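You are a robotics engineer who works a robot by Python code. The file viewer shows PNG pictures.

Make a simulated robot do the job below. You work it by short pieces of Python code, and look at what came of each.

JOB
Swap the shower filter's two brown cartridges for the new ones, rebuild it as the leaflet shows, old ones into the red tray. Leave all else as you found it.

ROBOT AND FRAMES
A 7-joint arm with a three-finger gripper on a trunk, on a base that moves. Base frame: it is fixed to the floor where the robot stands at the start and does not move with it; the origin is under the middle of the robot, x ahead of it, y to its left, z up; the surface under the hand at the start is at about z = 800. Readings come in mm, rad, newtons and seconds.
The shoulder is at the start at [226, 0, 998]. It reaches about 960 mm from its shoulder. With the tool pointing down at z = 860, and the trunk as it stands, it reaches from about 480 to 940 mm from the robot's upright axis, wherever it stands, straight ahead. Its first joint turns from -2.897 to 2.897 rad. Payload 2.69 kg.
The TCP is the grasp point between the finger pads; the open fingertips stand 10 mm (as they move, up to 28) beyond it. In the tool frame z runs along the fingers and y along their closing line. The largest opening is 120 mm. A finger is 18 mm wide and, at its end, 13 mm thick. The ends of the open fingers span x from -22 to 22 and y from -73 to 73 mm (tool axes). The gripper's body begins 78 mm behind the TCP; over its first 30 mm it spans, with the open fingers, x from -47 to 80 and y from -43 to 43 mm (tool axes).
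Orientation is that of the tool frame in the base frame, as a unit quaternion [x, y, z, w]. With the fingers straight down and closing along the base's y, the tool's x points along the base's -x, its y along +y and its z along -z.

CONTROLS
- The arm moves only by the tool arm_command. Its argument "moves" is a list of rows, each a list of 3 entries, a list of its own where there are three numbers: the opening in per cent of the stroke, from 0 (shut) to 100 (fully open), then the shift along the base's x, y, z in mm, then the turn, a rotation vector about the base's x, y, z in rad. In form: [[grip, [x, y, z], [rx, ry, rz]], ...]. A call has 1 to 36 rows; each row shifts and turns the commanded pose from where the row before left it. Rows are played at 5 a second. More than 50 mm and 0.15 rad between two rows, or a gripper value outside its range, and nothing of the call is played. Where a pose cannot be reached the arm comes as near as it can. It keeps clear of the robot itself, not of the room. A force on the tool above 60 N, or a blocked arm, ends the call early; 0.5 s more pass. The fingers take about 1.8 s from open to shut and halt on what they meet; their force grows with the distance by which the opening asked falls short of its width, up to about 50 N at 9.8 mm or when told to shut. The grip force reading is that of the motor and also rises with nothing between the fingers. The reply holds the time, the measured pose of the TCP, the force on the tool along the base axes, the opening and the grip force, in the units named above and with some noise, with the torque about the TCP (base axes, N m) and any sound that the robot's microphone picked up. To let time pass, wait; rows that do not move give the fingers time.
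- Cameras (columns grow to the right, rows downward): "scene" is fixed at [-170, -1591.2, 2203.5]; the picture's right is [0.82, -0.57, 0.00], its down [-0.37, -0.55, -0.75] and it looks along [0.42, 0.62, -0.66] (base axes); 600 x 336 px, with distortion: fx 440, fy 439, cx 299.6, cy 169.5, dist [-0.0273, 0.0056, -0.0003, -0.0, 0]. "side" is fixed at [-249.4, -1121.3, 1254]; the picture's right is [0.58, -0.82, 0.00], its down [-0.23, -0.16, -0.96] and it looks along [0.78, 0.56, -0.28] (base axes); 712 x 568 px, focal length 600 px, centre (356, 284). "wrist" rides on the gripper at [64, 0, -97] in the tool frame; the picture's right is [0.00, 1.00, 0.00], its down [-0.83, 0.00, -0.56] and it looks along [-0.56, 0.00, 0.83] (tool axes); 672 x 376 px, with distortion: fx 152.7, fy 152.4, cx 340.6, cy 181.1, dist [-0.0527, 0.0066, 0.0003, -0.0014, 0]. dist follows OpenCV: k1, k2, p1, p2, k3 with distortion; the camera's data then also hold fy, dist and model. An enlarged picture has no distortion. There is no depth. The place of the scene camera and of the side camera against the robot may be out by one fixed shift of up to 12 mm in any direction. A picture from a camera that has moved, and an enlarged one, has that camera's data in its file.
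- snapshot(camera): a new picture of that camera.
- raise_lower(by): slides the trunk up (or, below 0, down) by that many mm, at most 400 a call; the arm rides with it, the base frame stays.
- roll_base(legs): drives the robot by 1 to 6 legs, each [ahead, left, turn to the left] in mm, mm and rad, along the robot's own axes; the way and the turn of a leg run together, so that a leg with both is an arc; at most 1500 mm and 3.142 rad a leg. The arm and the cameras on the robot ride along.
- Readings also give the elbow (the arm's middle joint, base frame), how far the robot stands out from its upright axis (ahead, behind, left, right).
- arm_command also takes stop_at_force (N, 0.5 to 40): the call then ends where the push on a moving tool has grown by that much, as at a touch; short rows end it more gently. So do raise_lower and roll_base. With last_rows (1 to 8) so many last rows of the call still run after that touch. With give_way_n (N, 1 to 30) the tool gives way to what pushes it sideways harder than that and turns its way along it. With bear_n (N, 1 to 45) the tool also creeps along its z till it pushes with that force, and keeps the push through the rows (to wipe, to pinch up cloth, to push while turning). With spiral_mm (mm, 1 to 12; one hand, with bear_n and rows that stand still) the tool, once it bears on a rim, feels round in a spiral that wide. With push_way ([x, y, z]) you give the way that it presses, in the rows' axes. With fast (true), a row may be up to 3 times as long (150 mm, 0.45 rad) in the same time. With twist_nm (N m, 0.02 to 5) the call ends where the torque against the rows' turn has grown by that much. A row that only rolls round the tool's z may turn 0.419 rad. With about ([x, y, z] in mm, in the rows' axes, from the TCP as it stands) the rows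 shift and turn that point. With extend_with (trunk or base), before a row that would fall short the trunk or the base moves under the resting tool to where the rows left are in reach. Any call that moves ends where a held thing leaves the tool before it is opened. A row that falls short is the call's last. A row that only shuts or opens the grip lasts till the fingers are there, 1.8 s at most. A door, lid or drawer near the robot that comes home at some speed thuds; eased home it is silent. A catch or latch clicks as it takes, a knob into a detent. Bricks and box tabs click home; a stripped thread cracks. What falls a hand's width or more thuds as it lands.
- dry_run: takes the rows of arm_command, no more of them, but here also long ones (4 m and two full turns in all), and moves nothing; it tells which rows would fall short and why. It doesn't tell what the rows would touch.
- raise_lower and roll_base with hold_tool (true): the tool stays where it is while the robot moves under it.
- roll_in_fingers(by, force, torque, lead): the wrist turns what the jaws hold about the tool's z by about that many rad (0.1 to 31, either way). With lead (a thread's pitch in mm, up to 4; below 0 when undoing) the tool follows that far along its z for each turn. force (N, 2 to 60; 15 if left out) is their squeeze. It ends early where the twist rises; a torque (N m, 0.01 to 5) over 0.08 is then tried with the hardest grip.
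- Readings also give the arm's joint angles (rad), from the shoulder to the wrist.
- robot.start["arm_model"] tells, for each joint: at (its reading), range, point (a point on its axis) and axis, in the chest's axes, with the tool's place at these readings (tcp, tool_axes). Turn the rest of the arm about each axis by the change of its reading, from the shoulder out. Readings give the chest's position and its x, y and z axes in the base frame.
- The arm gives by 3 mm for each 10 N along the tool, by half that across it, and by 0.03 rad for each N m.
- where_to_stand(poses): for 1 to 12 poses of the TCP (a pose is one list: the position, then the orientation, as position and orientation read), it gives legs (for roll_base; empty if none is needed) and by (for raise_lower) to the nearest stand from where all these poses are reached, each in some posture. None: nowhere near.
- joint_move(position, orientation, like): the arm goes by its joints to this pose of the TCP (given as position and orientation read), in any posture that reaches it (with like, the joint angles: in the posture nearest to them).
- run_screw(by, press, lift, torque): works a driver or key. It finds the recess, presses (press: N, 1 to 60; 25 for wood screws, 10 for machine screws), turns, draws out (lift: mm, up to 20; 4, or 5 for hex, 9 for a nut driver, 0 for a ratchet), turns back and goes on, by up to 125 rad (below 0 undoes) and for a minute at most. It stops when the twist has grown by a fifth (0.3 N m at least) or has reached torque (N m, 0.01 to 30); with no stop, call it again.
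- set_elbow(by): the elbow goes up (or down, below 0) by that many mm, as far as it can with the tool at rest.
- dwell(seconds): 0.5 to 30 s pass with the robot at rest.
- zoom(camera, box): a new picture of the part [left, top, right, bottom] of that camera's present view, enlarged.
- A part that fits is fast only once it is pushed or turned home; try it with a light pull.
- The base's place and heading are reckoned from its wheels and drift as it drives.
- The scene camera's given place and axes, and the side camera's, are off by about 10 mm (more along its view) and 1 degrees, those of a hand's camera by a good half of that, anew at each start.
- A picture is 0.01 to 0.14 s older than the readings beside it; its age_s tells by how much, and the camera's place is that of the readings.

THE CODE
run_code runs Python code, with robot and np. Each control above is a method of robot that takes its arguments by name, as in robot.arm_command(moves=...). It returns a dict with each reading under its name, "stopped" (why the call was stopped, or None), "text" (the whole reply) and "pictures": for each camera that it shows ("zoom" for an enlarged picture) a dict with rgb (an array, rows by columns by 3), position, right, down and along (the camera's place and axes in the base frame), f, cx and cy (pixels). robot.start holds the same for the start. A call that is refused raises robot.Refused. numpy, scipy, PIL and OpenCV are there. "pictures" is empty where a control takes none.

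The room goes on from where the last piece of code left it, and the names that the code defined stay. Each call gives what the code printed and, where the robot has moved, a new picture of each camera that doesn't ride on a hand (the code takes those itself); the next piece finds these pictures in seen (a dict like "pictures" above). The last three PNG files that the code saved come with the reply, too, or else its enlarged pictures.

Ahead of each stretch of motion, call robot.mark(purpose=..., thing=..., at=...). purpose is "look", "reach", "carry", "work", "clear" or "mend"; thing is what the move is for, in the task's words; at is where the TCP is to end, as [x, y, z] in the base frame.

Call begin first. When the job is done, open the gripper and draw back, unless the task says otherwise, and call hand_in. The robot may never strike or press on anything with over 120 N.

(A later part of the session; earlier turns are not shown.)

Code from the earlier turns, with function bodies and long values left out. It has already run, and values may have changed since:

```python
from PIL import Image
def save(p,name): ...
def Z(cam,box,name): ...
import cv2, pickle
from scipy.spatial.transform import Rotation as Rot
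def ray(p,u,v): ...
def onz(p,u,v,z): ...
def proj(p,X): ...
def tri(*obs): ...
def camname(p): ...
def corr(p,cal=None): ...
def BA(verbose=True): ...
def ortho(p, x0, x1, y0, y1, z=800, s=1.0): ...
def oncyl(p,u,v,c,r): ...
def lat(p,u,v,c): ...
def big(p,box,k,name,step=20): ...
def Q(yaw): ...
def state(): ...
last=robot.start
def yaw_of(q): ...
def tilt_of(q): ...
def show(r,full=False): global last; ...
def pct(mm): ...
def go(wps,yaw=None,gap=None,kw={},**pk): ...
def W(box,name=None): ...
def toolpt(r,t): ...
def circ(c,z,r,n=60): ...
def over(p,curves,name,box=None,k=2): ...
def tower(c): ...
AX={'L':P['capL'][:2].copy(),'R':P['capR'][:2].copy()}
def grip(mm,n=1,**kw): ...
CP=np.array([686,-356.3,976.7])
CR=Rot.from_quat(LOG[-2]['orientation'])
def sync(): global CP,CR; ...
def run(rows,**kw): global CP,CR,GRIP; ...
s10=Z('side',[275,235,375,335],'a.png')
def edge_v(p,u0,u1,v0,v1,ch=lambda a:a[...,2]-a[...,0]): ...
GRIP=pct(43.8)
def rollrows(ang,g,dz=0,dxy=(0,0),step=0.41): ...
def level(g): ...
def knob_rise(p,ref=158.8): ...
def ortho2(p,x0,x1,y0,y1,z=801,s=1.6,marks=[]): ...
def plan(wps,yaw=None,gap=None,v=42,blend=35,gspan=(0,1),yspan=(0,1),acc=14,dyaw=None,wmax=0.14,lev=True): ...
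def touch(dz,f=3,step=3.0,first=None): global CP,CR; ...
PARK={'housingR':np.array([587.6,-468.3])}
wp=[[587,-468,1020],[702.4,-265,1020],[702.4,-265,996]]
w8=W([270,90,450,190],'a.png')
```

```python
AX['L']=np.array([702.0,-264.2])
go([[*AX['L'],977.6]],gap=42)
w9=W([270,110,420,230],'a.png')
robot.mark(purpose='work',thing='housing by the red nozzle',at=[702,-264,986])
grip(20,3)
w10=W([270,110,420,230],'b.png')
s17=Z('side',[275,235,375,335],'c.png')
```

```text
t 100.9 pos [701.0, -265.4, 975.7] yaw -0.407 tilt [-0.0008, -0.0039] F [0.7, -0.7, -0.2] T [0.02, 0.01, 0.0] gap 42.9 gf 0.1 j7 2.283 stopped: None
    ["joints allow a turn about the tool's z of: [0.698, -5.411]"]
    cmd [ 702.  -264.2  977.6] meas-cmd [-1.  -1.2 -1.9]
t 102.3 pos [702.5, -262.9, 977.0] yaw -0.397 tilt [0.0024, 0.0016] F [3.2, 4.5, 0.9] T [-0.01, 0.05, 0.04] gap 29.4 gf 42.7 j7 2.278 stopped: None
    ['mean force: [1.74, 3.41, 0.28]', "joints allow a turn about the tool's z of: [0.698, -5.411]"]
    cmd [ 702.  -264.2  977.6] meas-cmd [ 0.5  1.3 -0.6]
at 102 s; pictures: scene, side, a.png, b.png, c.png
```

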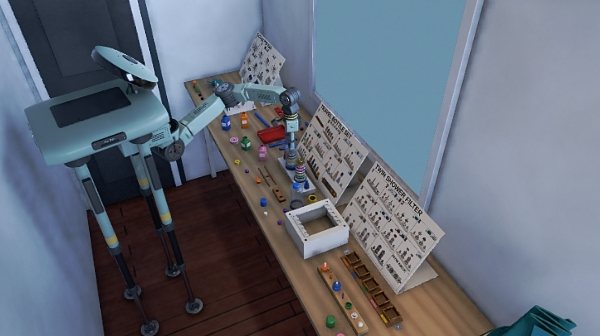

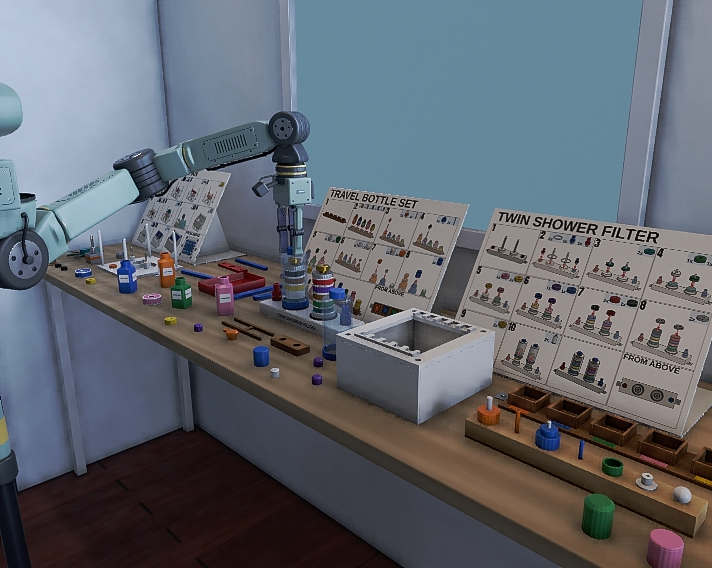

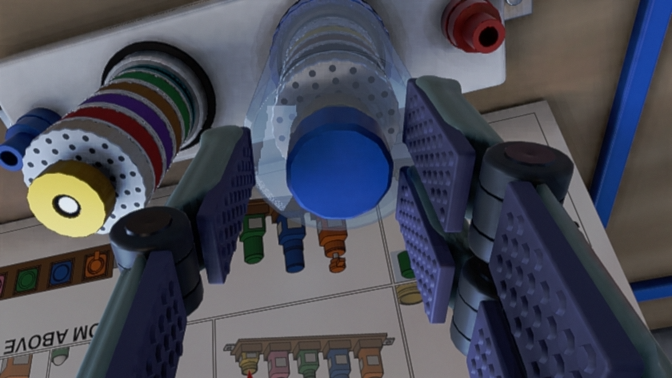

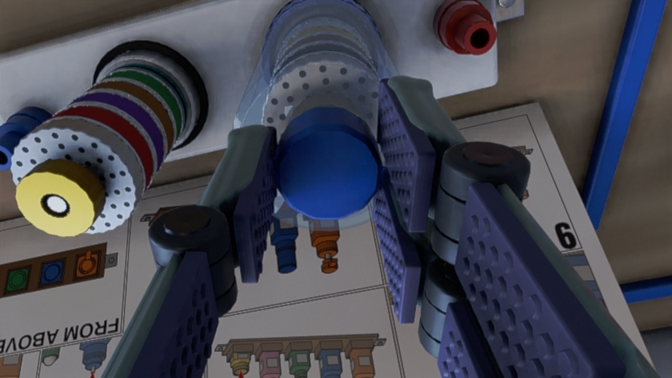

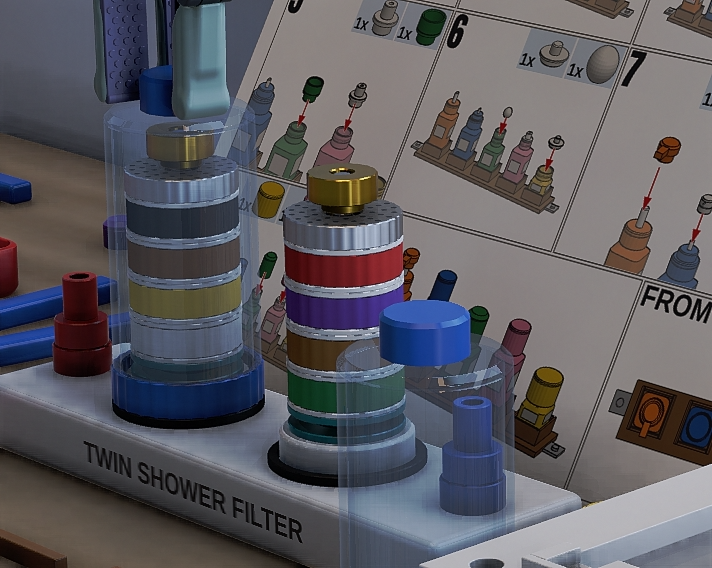

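```python
AX['L']=np.array([702.4,-263.2])
g=pct(20)
rows=[[g,[0.4,1.0,0],[0,0,0.04]],[g,[0,0,0],[0,0,0.08]]]+rollrows(4.85,g,dz=2.0)
r=run(rows,twist_nm=0.3)
```

```text
t 103.2 pos [702.7, -263.1, 977.0] yaw -0.372 tilt [0.0011, 0.0059] F [0.6, 0.2, 0.6] T [-0.02, -0.05, 0.23] gap 29.4 gf 42.5 j7 2.253 stopped: stopped in row 3: the torque grew by the amount asked; the commanded pose is now the measured one
    ["joints allow a turn about the tool's z of: [0.698, -5.236]", 'stopped in row 3: the torque grew by the amount asked; the commanded pose is now the measured one']
    cmd [ 702.7 -263.1  977. ] meas-cmd [0. 0. 0.]
at 103 s; pictures: scene, side
```

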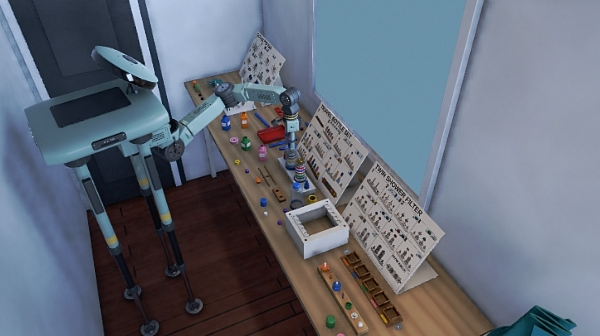

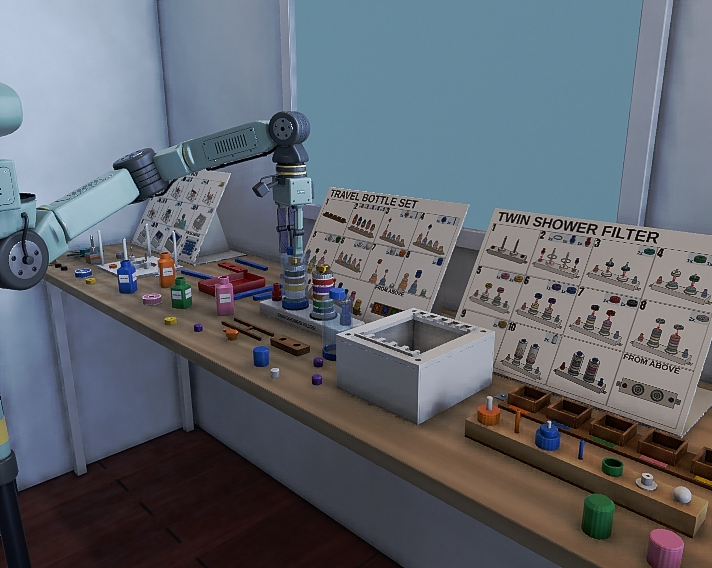

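```python
def rise_L(p): 
    return round((edge_v(s17,176,196,400,424,lambda a:a[...,2])-edge_v(p,176,196,385,424,lambda a:a[...,2]))*0.40,2)
r=run(rollrows(4.9,g,dz=2.2),twist_nm=1.2)
s18=Z('side',[275,235,375,335],'a.png')
print([round(edge_v(p,176,182,55,72),2) for p in (s10,s17,s18)],[round(edge_v(p,176,196,400,424,lambda a:a[...,2]),2) for p in (s10,s17,s18)])
```

```text
t 106.3 pos [704.3, -262.7, 979.7] yaw -1.762 tilt [0.0059, 0.0023] F [2.2, 1.6, 1.1] T [0.07, 0.14, 0.02] gap 29.4 gf 41.9 j7 -2.587 stopped: None
    ["joints allow a turn about the tool's z of: [5.585, -0.349]"]
    cmd [ 702.7 -263.1  979.2] meas-cmd [1.6 0.4 0.5]
[np.float64(64.2), np.float64(68.11), np.float64(59.17)] [np.float64(418.41), np.float64(418.37), np.float64(414.13)]
at 106 s; pictures: scene, side, a.png
```

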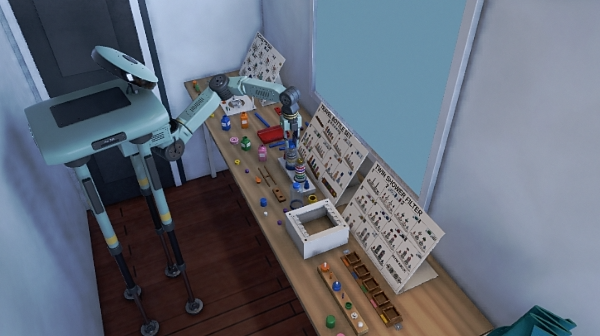

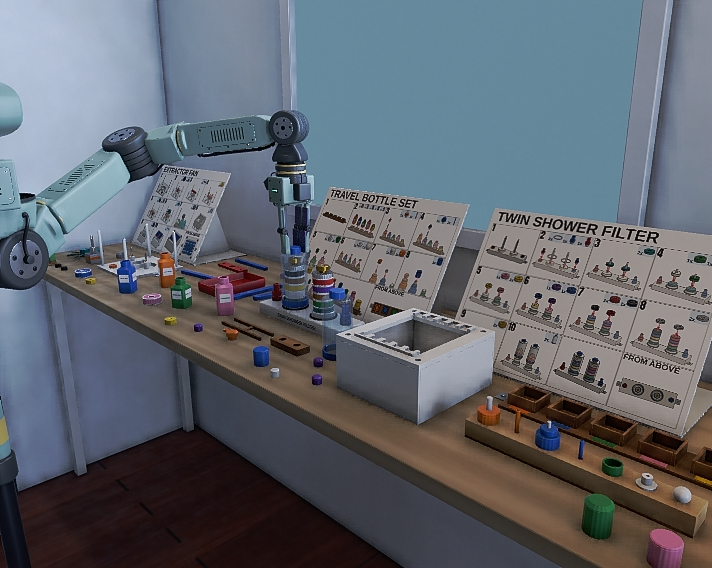

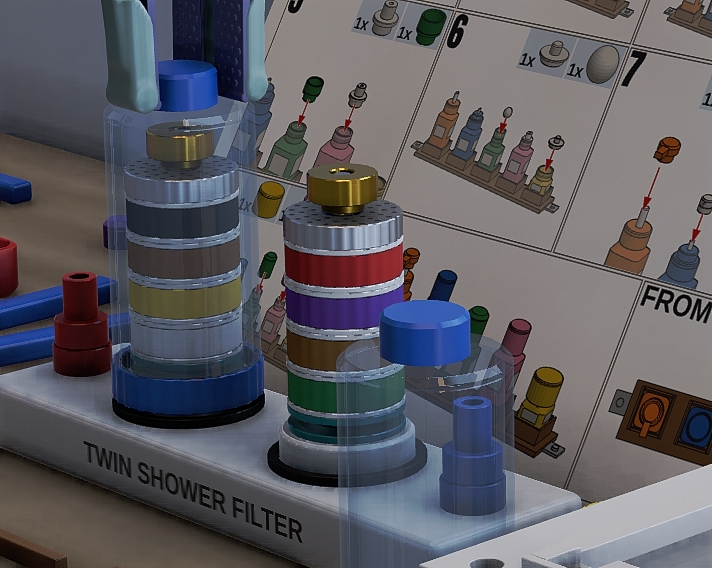

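```python
def regrip(ang,gopen,gshut,c=None,dz=0):
    d=(np.array(c)-CP[:2]) if c is not None else np.zeros(2)
    rows=[[pct(gopen),[0,0,0],[0,0,0]],[pct(gopen),[float(d[0]),float(d[1]),float(dz)],level(0).tolist()]]+rollrows(ang,pct(gopen))+[[pct(gshut),[0,0,0],[0,0,0]]]
    return run(rows)
AX['L']=np.array([703.0,-263.0])
tot=4.93
for k in range(3):
    regrip(-5.1,38,20,AX['L'])
    r=run(rollrows(5.1,pct(20),dz=2.1),twist_nm=0.28)
    tot+=5.1
    p=robot.zoom(camera='side',box=[275,235,375,335])['pictures']['zoom']
    print(tot,'knob top',round(edge_v(p,176,182,35,72),2))
    if r['stopped']: break
save(p,'a.png')
```

```text
t 111.0 pos [702.1, -262.8, 980.0] yaw -0.582 tilt [0.0008, -0.0044] F [-0.4, 2.1, 0.1] T [-0.02, -0.03, 0.04] gap 29.4 gf 41.4 j7 2.456 stopped: None
    ["joints allow a turn about the tool's z of: [0.524, -5.585]"]
    cmd [ 703.  -263.   979.2] meas-cmd [-0.9  0.2  0.8]
t 114.2 pos [704.2, -262.7, 982.0] yaw -1.762 tilt [-0.001, 0.0044] F [0.3, 2.9, -0.8] T [-0.01, -0.03, -0.01] gap 29.4 gf 40.9 j7 -2.592 stopped: None
    ["joints allow a turn about the tool's z of: [5.585, -0.349]"]
    cmd [ 703.  -263.   981.3] meas-cmd [1.2 0.3 0.7]
10.03 knob top 54.21
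t 119.2 pos [702.5, -263.0, 982.9] yaw -0.580 tilt [0.0058, -0.0017] F [0.3, 1.4, 0.2] T [0.02, -0.02, 0.03] gap 29.4 gf 39.3 j7 2.464 stopped: None
    ["joints allow a turn about the tool's z of: [0.524, -5.585]"]
    cmd [ 703.  -263.   981.3] meas-cmd [-0.5  0.   1.6]
t 122.5 pos [702.4, -262.2, 984.8] yaw -1.765 tilt [0.0003, 0.0028] F [2.1, 1.0, 0.8] T [0.06, 0.0, -0.03] gap 29.4 gf 39.1 j7 -2.59 stopped: None
    ["joints allow a turn about the tool's z of: [5.585, -0.349]"]
    cmd [ 703.  -263.   983.4] meas-cmd [-0.6  0.8  1.4]
15.129999999999999 knob top 48.93
t 127.2 pos [702.2, -262.9, 984.6] yaw -0.580 tilt [0.0013, -0.0025] F [0.3, 0.5, 0.3] T [0.01, 0.03, 0.04] gap 29.4 gf 40.0 j7 2.466 stopped: None
    ["joints allow a turn about the tool's z of: [0.524, -5.585]"]
    cmd [ 703.  -263.   983.4] meas-cmd [-0.8  0.1  1.2]
t 130.5 pos [703.3, -262.8, 988.4] yaw -1.763 tilt [0.0013, -0.0015] F [-0.1, 1.0, -1.5] T [0.07, -0.07, 0.01] gap 29.4 gf 40.0 j7 -2.571 stopped: None
    ["joints allow a turn about the tool's z of: [5.585, -0.349]"]
    cmd [ 703.  -263.   985.5] meas-cmd [0.3 0.2 2.9]
20.229999999999997 knob top 43.31
at 130 s; pictures: scene, side, a.png
```

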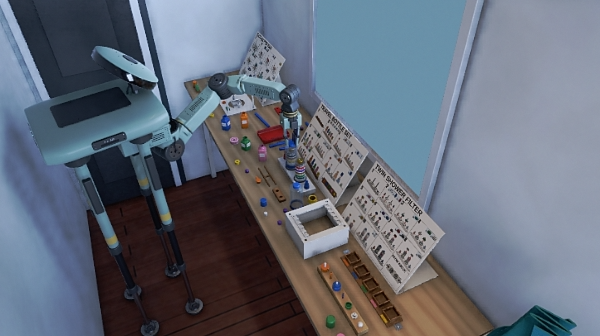

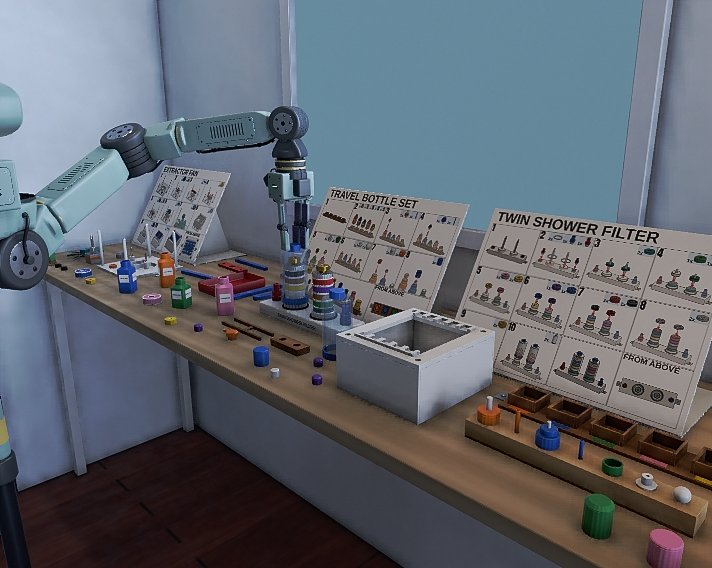

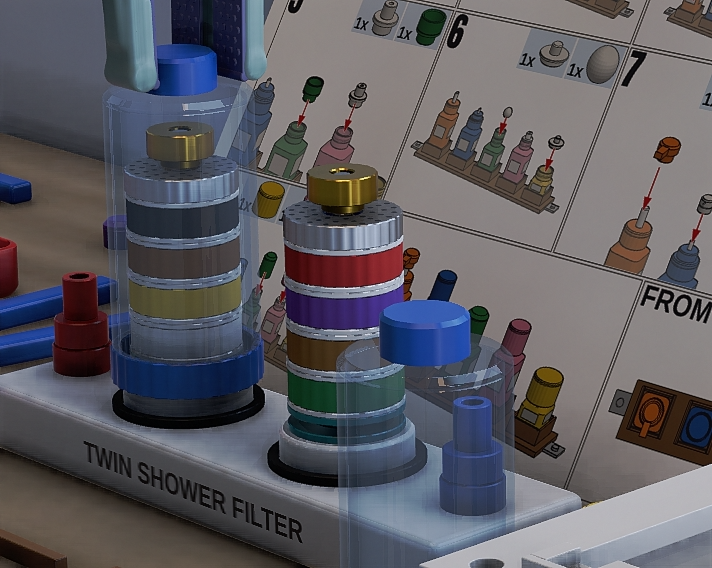

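```python
robot.mark(purpose='carry',thing='housing by the red nozzle',at=[694,-108,948])
g=GRIP
r=run([[g,[0,0,3],[0,0,0]]]*4,stop_at_force=12)
p=Z('side',[275,225,375,325],'a.png')
```

```text
t 131.8 pos [702.6, -264.3, 1000.8] yaw -1.761 tilt [-0.0003, -0.0028] F [0.1, 0.0, -0.8] T [-0.02, 0.0, 0.03] gap 29.4 gf 40.2 j7 -2.562 stopped: None
    ["joints allow a turn about the tool's z of: [5.585, -0.349]"]
    cmd [ 703.  -263.   997.5] meas-cmd [-0.4 -1.3  3.3]
at 132 s; pictures: scene, side, a.png
```

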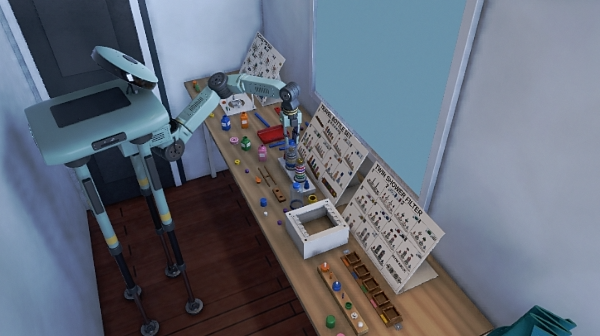

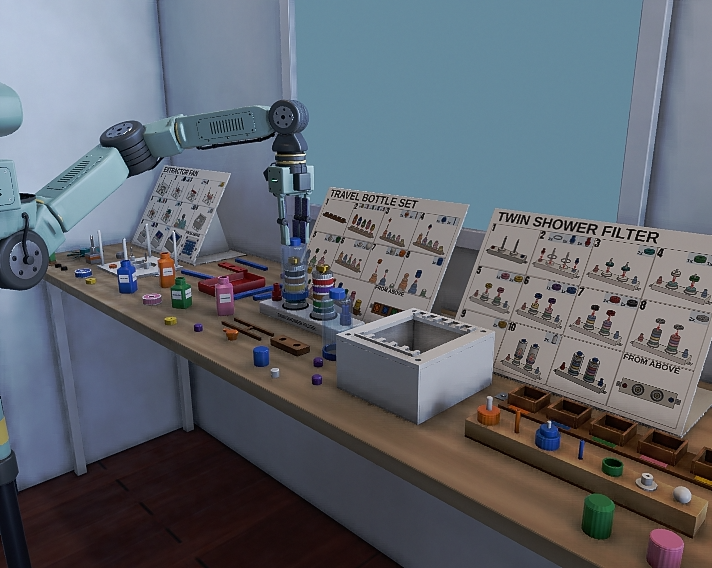

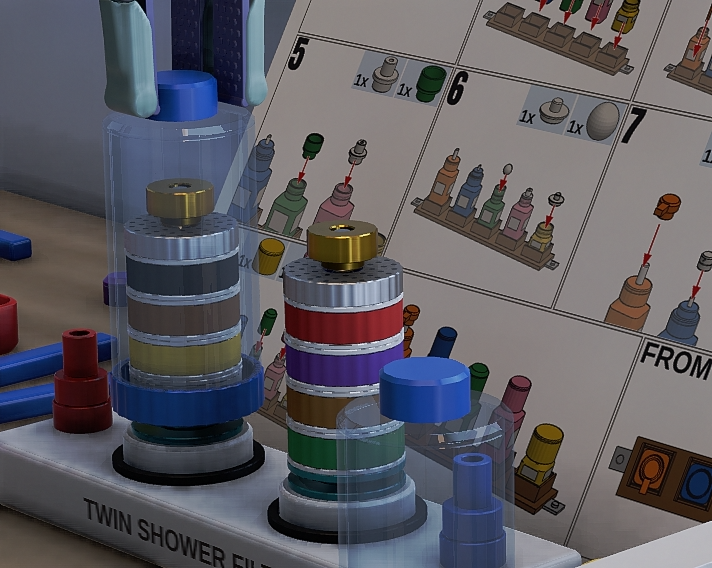

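```python
CP[2]+=2
r=go([[702.8,-263.2,1118],[694,-108,1118],[694,-108,962]],dyaw=-1.9,yspan=(0.25,0.98),blend=[22,60],v=40,wmax=0.148)
Z('side',[215,210,345,350],'a.png'); w11=W([230,40,450,220],'b.png')
```

```text
t 136.3 pos [694.3, -107.7, 961.3] yaw 2.616 tilt [0.0, -0.0] F [-0.2, -0.2, -0.5] T [0.01, 0.02, 0.0] gap 29.4 gf 40.3 j7 -0.585 stopped: None
    ["joints allow a turn about the tool's z of: [3.665, -2.443]"]
    cmd [ 694. -108.  962.] meas-cmd [ 0.3  0.3 -0.7]
at 136 s; pictures: scene, side, a.png, b.png
```

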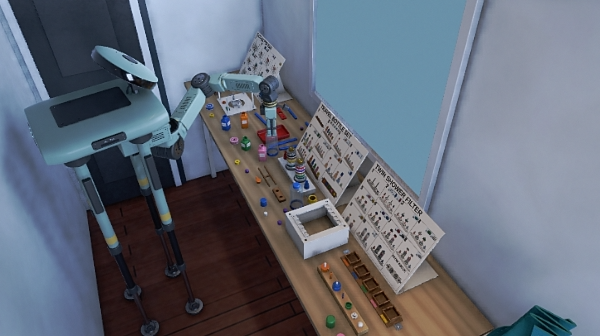

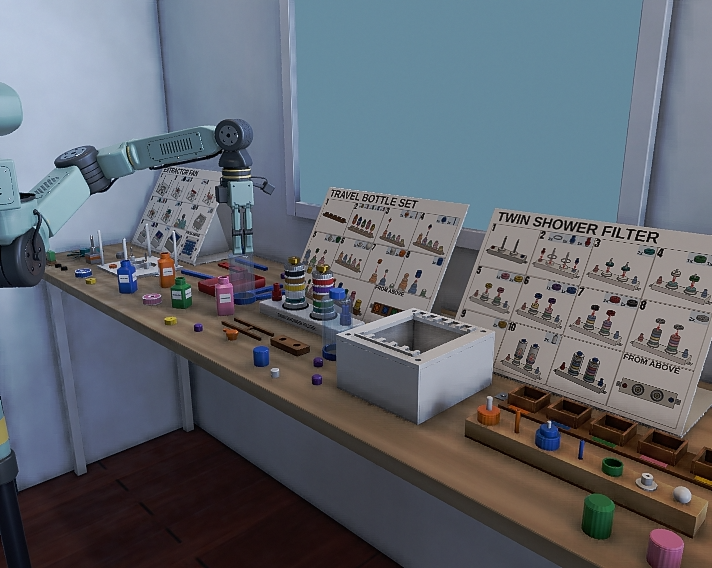

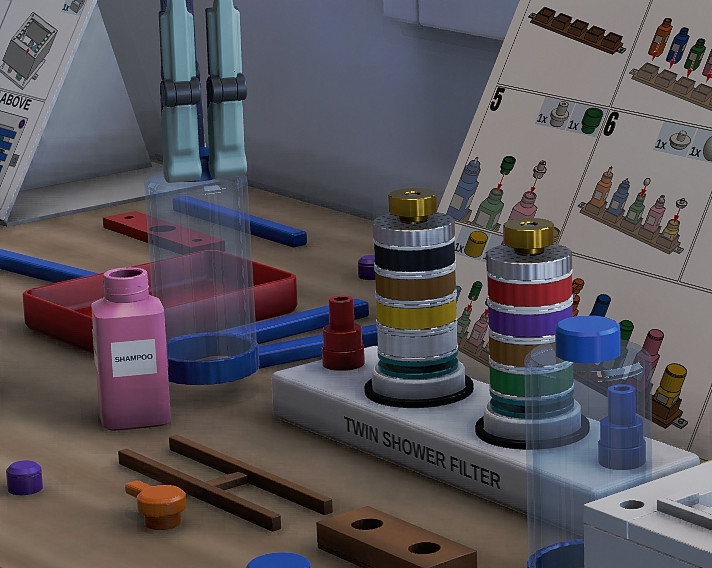

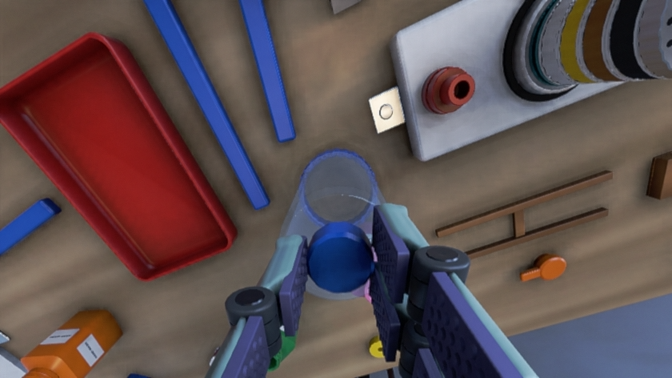

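```python
r=touch(20,f=3,first=6)
assert r['stopped'] and 945<r['position'][2]<953
robot.mark(purpose='clear',thing='housing by the red nozzle',at=[694,-108,990])
grip(42)
PARK['housingL']=np.array(last['position'][:2])
w12=W([270,110,420,230])
AX['L']=np.array([702.6,-263.0])
robot.mark(purpose='reach',thing='brass nut by the red nozzle',at=[702.6,-263,954.5])
r=go([[694,-108,1000],[*AX['L'],1000],[*AX['L'],975]],gap=40,dyaw=-3.1,yspan=(0.05,1),wmax=0.148,blend=[35,22],acc=30)
w13=W([270,90,450,190],'a.png'); s19=Z('side',[265,215,365,315],'b.png')
def nutc(c): return [circ(c,940,13),circ(c,925,22),circ(c,940,4),circ(c,832,30)]
over(w13,nutc(AX['L'])+nutc(AX['R']),'a.png')
```

```text
t 138.0 pos [694.9, -107.9, 947.2] yaw 2.616 tilt [0.0005, 0.0019] F [1.2, -0.4, 0.0] T [0.0, -0.01, 0.0] gap 29.4 gf 39.7 j7 -0.592 stopped: stopped in row 6: the force on the tool changed by as much as was asked; the commanded pose now lies on the row's line, as far along as the tool got
    ["joints allow a turn about the tool's z of: [3.665, -2.443]", "stopped in row 6: the force on the tool changed by as much as was asked; the commanded pose now lies on the row's line, as far along as the tool got"]
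    cmd [ 694.9 -107.9  947.2] meas-cmd [0. 0. 0.]
t 138.8 pos [694.9, -107.9, 947.2] yaw 2.616 tilt [0.0005, 0.0019] F [0.1, 0.3, 0.0] T [-0.01, -0.01, -0.02] gap 42.5 gf 0.0 j7 -0.592 stopped: None
    ['mean force: [0.09, -0.05, 0.08]', "joints allow a turn about the tool's z of: [3.665, -2.443]"]
    cmd [ 694.  -108.   947.2] meas-cmd [0.9 0.1 0. ]
t 144.0 pos [702.7, -264.6, 974.6] yaw -0.483 tilt [-0.0024, -0.0015] F [-0.9, 0.8, 1.0] T [0.01, -0.01, 0.04] gap 40.4 gf 0.1 j7 2.36 stopped: None
    ["joints allow a turn about the tool's z of: [0.524, -5.411]"]
    cmd [ 702.6 -263.   975. ] meas-cmd [ 0.1 -1.6 -0.4]
at 144 s; pictures: scene, side, b.png, a.png
```

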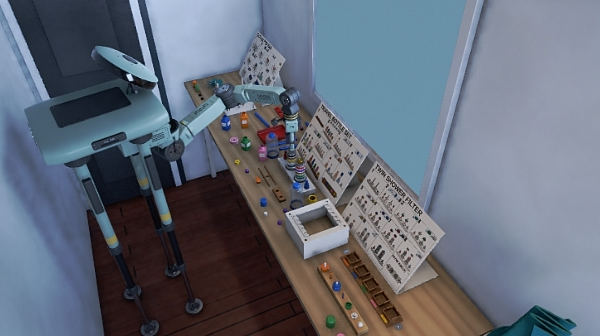

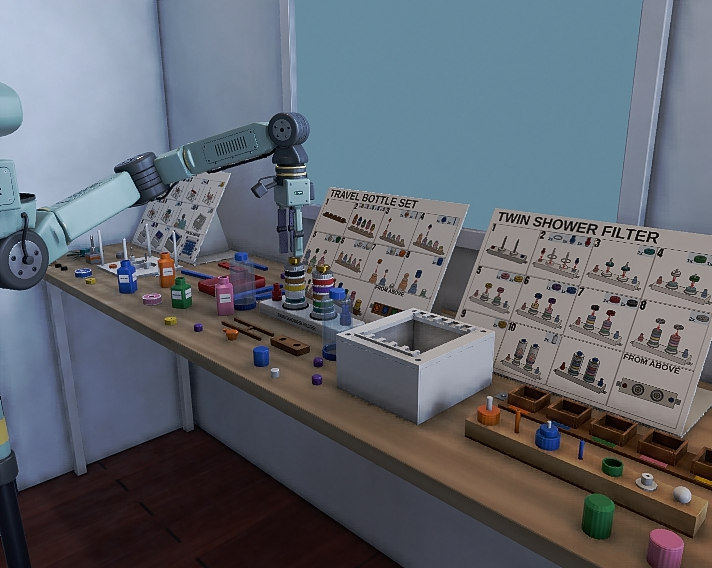

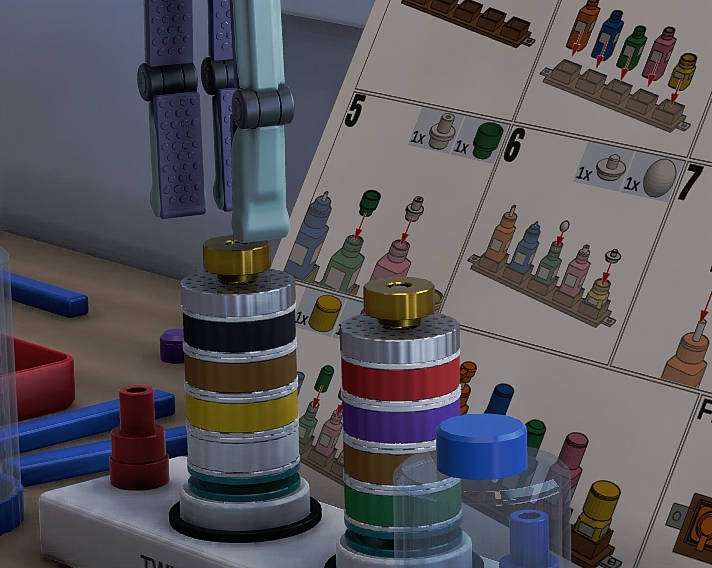

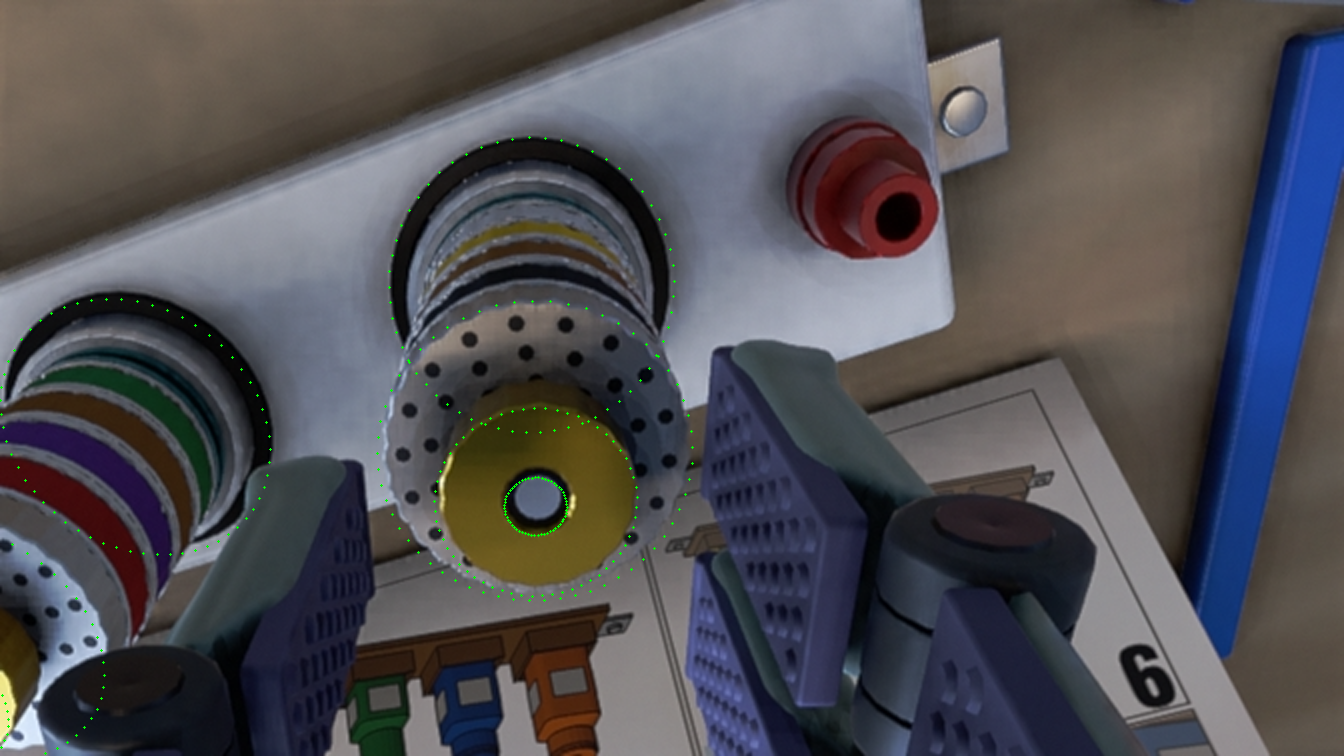

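```python
go([[702.4,-262.6,955.3]],gap=38)
robot.mark(purpose='work',thing='brass nut by the red nozzle',at=[702.6,-263,964])
grip(17,2)
NB=[278,240,338,288]
n0=Z('side',NB,'a.png')
r=run(rollrows(5.0,pct(17),dz=1.8),twist_nm=0.9)
n1=Z('side',NB,'b.png'); w14=W([290,100,400,200],'c.png')
```

```text
t 145.2 pos [701.6, -263.6, 955.0] yaw -0.483 tilt [-0.0024, -0.0015] F [0.0, 0.0, -0.4] T [0.02, -0.01, -0.03] gap 38.8 gf 0.1 j7 2.351 stopped: None
    ["joints allow a turn about the tool's z of: [0.698, -5.411]"]
    cmd [ 702.4 -262.6  955.3] meas-cmd [-0.8 -1.  -0.3]
t 146.6 pos [701.9, -263.2, 955.0] yaw -0.483 tilt [-0.0024, -0.0015] F [0.2, 0.4, 1.0] T [0.01, -0.02, 0.01] gap 25.2 gf 29.5 j7 2.353 stopped: None
    ['mean force: [0.45, 0.31, 0.18]', "joints allow a turn about the tool's z of: [0.698, -5.411]"]
    cmd [ 702.4 -262.6  955.3] meas-cmd [-0.5 -0.6 -0.3]
t 149.7 pos [703.5, -262.1, 956.6] yaw -1.765 tilt [-0.0003, -0.0028] F [2.5, -2.6, -0.2] T [0.0, -0.01, -0.06] gap 24.7 gf 27.6 j7 -2.601 stopped: None
    ["joints allow a turn about the tool's z of: [5.585, -0.349]"]
    cmd [ 702.4 -262.6  957.1] meas-cmd [ 1.1  0.5 -0.5]
at 150 s; pictures: scene, side, a.png, b.png, c.png
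```

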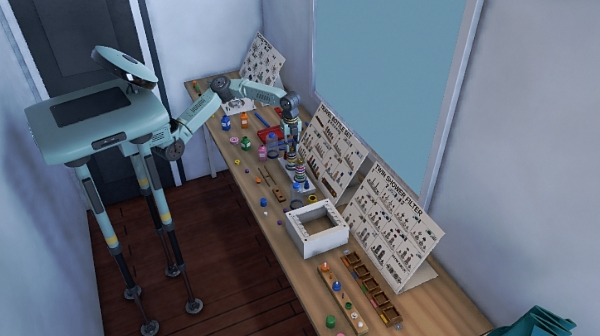

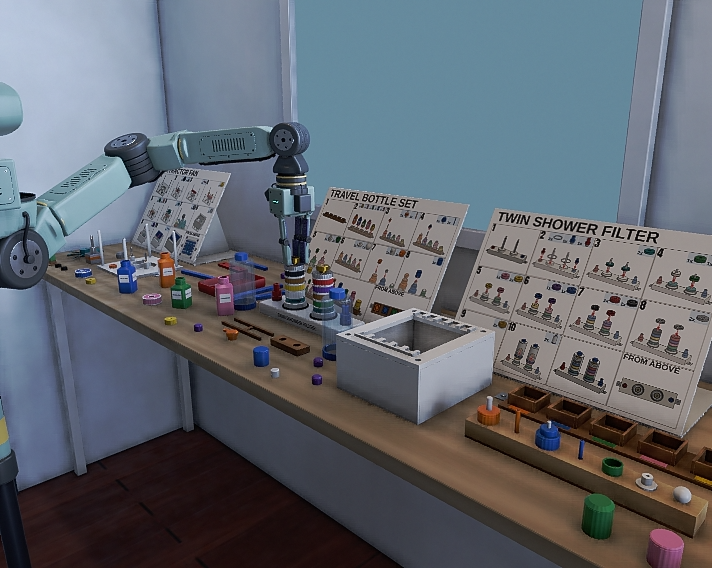

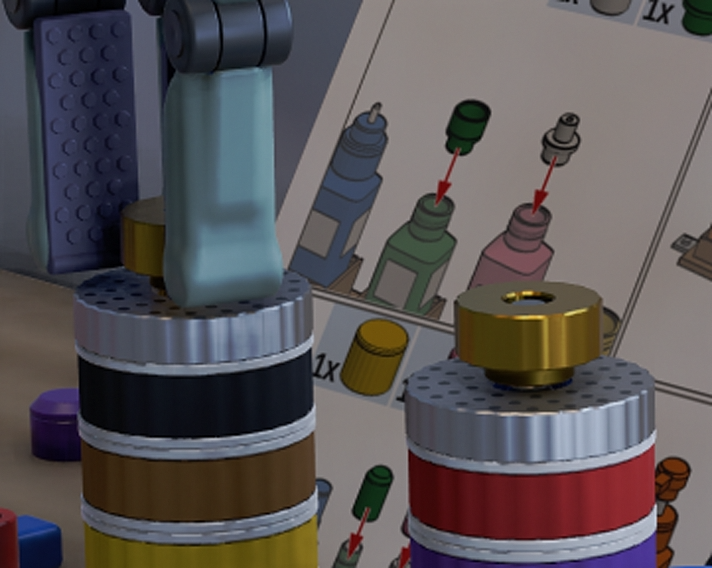

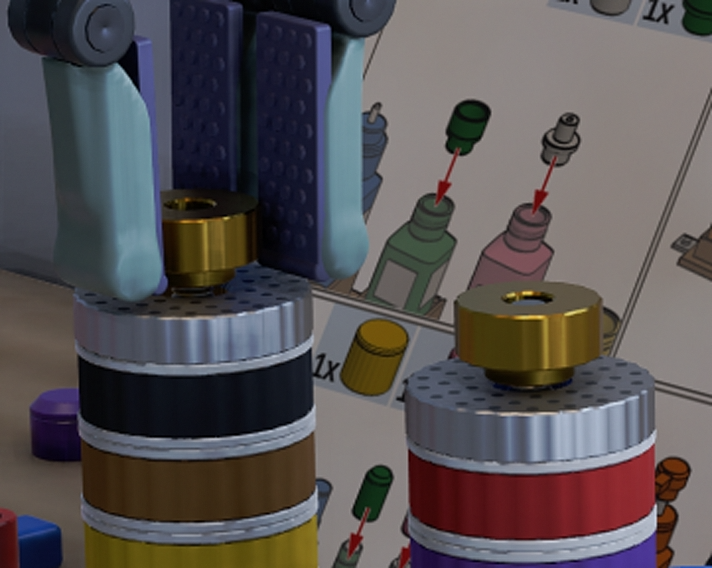

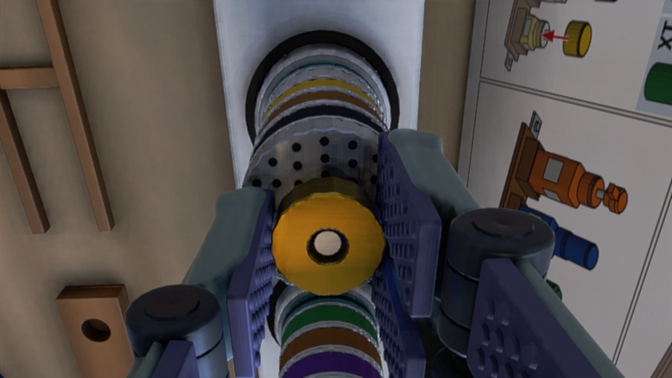

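```python
def nut_top(p,u0,u1,v0,v1):
    return round(edge_v(p,u0,u1,v0,v1,lambda a:a[...,0]+a[...,1]-2*a[...,2]),1)
tot=5.0; ims=[n1['rgb'][130:340,100:300]]
for k in range(2):
    regrip(-5.1,34,16,[702.9,-262.9])
    r=run(rollrows(5.1,pct(16),dz=1.7),twist_nm=0.25); tot+=5.1
    p=robot.zoom(camera='side',box=NB)['pictures']['zoom']; ims.append(p['rgb'][130:340,100:300])
    if r['stopped']: break
Image.fromarray(cv2.resize(np.hstack(ims),None,fx=2,fy=2,interpolation=cv2.INTER_CUBIC)).save('a.png')
```

```text
t 154.4 pos [703.2, -263.1, 956.9] yaw -0.584 tilt [-0.0012, -0.0038] F [0.0, 0.0, 0.2] T [-0.01, -0.03, 0.03] gap 25.1 gf 40.2 j7 2.449 stopped: None
    ["joints allow a turn about the tool's z of: [0.524, -5.585]"]
    cmd [ 702.9 -262.9  957.1] meas-cmd [ 0.3 -0.2 -0.2]
t 157.6 pos [704.2, -262.7, 956.3] yaw -1.771 tilt [-0.0053, 0.0034] F [0.9, 0.4, -2.2] T [0.04, -0.04, -0.05] gap 25.1 gf 39.8 j7 -2.58 stopped: None
    ["joints allow a turn about the tool's z of: [5.585, -0.349]"]
    cmd [ 702.9 -262.9  958.8] meas-cmd [ 1.3  0.2 -2.5]
t 162.6 pos [702.5, -264.3, 958.8] yaw -0.590 tilt [-0.0012, -0.0038] F [0.3, -0.7, 0.2] T [-0.02, -0.01, -0.01] gap 25.0 gf 40.9 j7 2.461 stopped: None
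    ["joints allow a turn about the tool's z of: [0.524, -5.585]"]
    cmd [ 702.9 -262.9  958.8] meas-cmd [-0.4 -1.4  0. ]
t 165.9 pos [702.0, -262.3, 959.3] yaw -1.762 tilt [-0.0041, 0.0018] F [0.2, 0.2, 0.0] T [0.02, 0.03, -0.05] gap 25.0 gf 41.0 j7 -2.595 stopped: None
    ["joints allow a turn about the tool's z of: [5.585, -0.349]"]
    cmd [ 702.9 -262.9  960.5] meas-cmd [-0.9  0.6 -1.2]
at 166 s; pictures: scene, side, a.png
```

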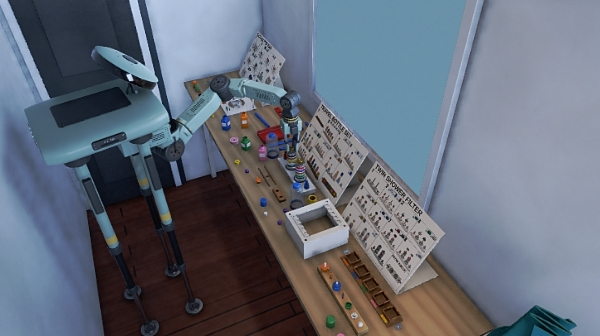

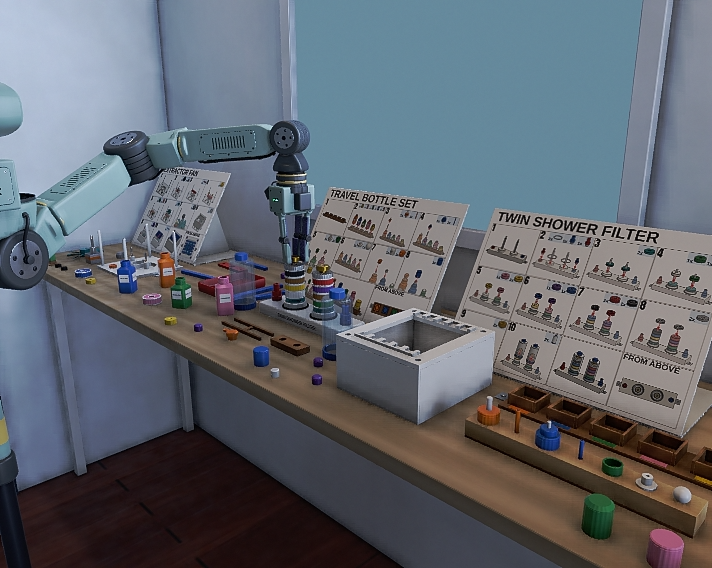

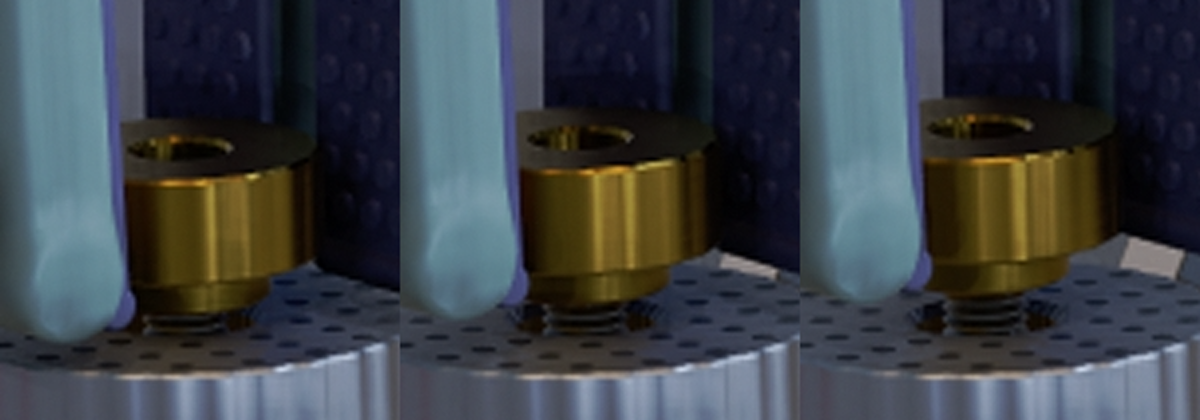

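```python
def nut_edge(p,u=(196,212),v=(150,226)):
    # front top edge of the nut: dark top face to bright side
    col=p['rgb'][v[0]:v[1],u[0]:u[1]].astype(float)[...,0].mean(1); g=np.gradient(col); i=g.argmax(); sl=slice(max(i-2,0),i+3); w=np.clip(g[sl],0,None)
    return round(v[0]+(np.arange(len(g))[sl]*w).sum()/w.sum(),1)
print(nut_edge(n1),nut_edge(p))
def undo_stroke(c,gopen,gshut,rise,ang=5.1,pull=2.5,dz0=0):
    regrip(-ang,gopen,gshut,c,dz=dz0)
    rows=rollrows(ang,pct(gshut),dz=rise)
    if pull: rows+=[[pct(gshut),[0,0,pull],[0,0,0]],[pct(gshut),[0,0,0],[0,0,0]],[pct(gshut),[0,0,0],[0,0,0]]]
    return run(rows,twist_nm=0.25)
r=undo_stroke([702.9,-262.9],34,16,1.0,dz0=-1.8); tot+=5.1
p=Z('side',NB,'a.png'); print(tot,nut_edge(p))
```

```text
218.7 208.0
t 170.6 pos [701.4, -263.1, 957.4] yaw -0.588 tilt [0.0008, -0.0044] F [0.2, -0.7, 0.2] T [0.01, -0.05, 0.04] gap 25.4 gf 39.2 j7 2.454 stopped: None
    ["joints allow a turn about the tool's z of: [0.524, -5.585]"]
    cmd [ 702.9 -262.9  958.7] meas-cmd [-1.5 -0.2 -1.3]
t 174.1 pos [703.5, -262.3, 958.0] yaw -1.768 tilt [-0.0013, 0.0015] F [-1.2, -0.2, -6.9] T [-0.03, -0.04, 0.03] gap 24.5 gf 38.1 j7 -2.602 stopped: None
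    ['mean force: [-1.27, -0.4, -6.44]', "joints allow a turn about the tool's z of: [5.585, -0.349]"]
    cmd [ 702.9 -262.9  962.2] meas-cmd [ 0.6  0.6 -4.2]
20.299999999999997 202.5
at 174 s; pictures: scene, side, a.png
```

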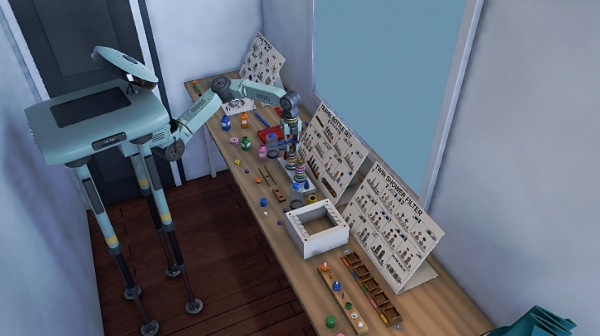

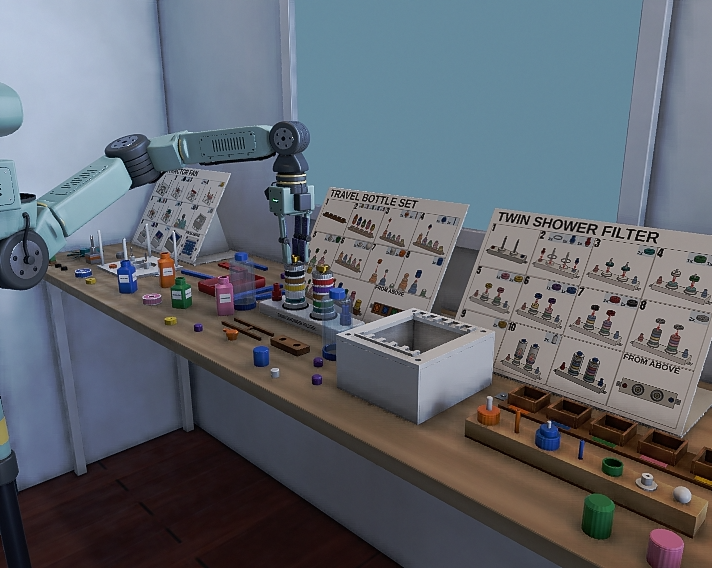

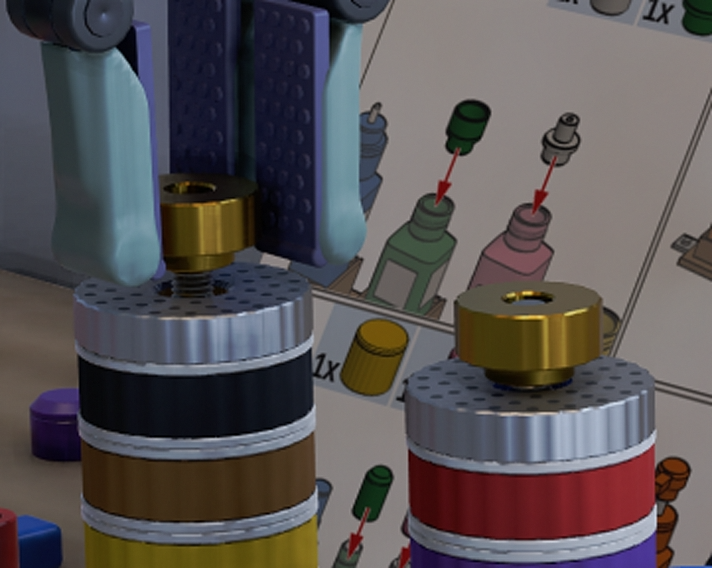

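```python
def meanF(r):
    return np.array(r.get('mean force',r['ft_force']))
for k in range(5):
    r=undo_stroke([702.9,-262.9],34,16,1.0,dz0=-2.3); tot+=5.1
    p=robot.zoom(camera='side',box=NB)['pictures']['zoom']; print('>>',round(tot,1),nut_edge(p,v=(140,215)),meanF(r))
    if r['stopped'] or meanF(r)[2]>-2.0: break
save(p,'a.png')
```

```text
t 179.3 pos [703.2, -264.0, 959.2] yaw -0.585 tilt [-0.0036, -0.0052] F [-0.7, -0.2, 0.2] T [-0.01, 0.01, 0.02] gap 25.2 gf 41.4 j7 2.456 stopped: None
    ["joints allow a turn about the tool's z of: [0.524, -5.585]"]
    cmd [ 702.9 -262.9  959.9] meas-cmd [ 0.3 -1.1 -0.7]
t 182.8 pos [702.5, -263.3, 962.7] yaw -1.766 tilt [0.0015, 0.0013] F [-0.3, -0.2, 0.5] T [-0.02, 0.01, 0.01] gap 25.2 gf 41.1 j7 -2.587 stopped: None
    ['mean force: [0.41, -0.03, -0.18]', "joints allow a turn about the tool's z of: [5.585, -0.349]"]
    cmd [ 702.9 -262.9  963.4] meas-cmd [-0.4 -0.4 -0.7]
>> 25.4 180.8 [ 0.4 -0.  -0.2]
at 183 s; pictures: scene, side, a.png
```

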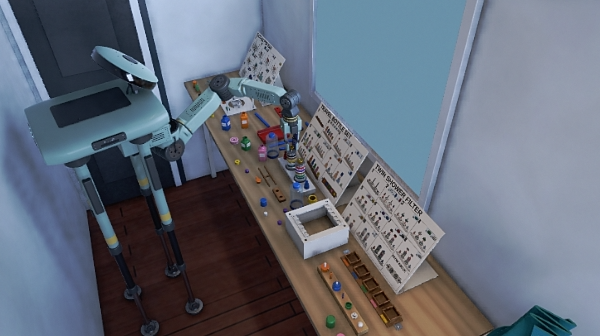

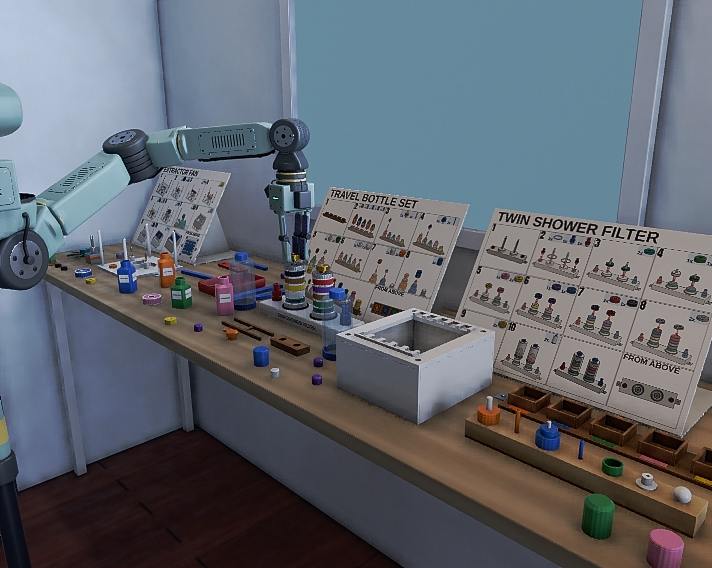

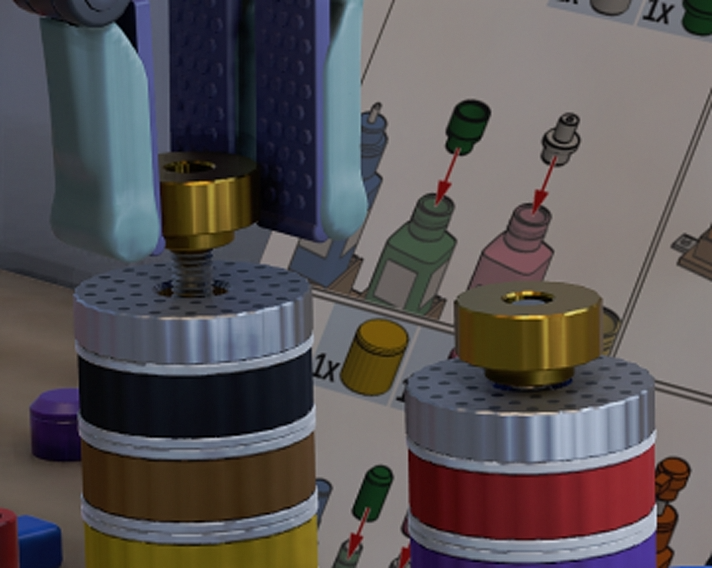

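```python
robot.mark(purpose='carry',thing='brass nut by the red nozzle',at=[462,-288,830])
r=go([[702.7,-263,995],[500,-284,960],[462,-288,900],[462,-288,842]],dyaw=-3.11,yspan=(0.03,0.95),blend=[18,70,30],v=40,wmax=0.148,acc=18)
Z('side',[170,270,310,390],'a.png'); w15=W([230,40,450,220],'b.png')
```

```text
t 188.4 pos [462.1, -288.7, 840.6] yaw 1.407 tilt [0.0, 0.0] F [-0.4, -0.3, 0.5] T [0.02, -0.04, 0.03] gap 25.2 gf 41.1 j7 -0.279 stopped: None
    ["joints allow a turn about the tool's z of: [3.316, -2.793]"]
    cmd [ 462. -288.  842.] meas-cmd [ 0.1 -0.7 -1.4]
at 188 s; pictures: scene, side, a.png, b.png
```

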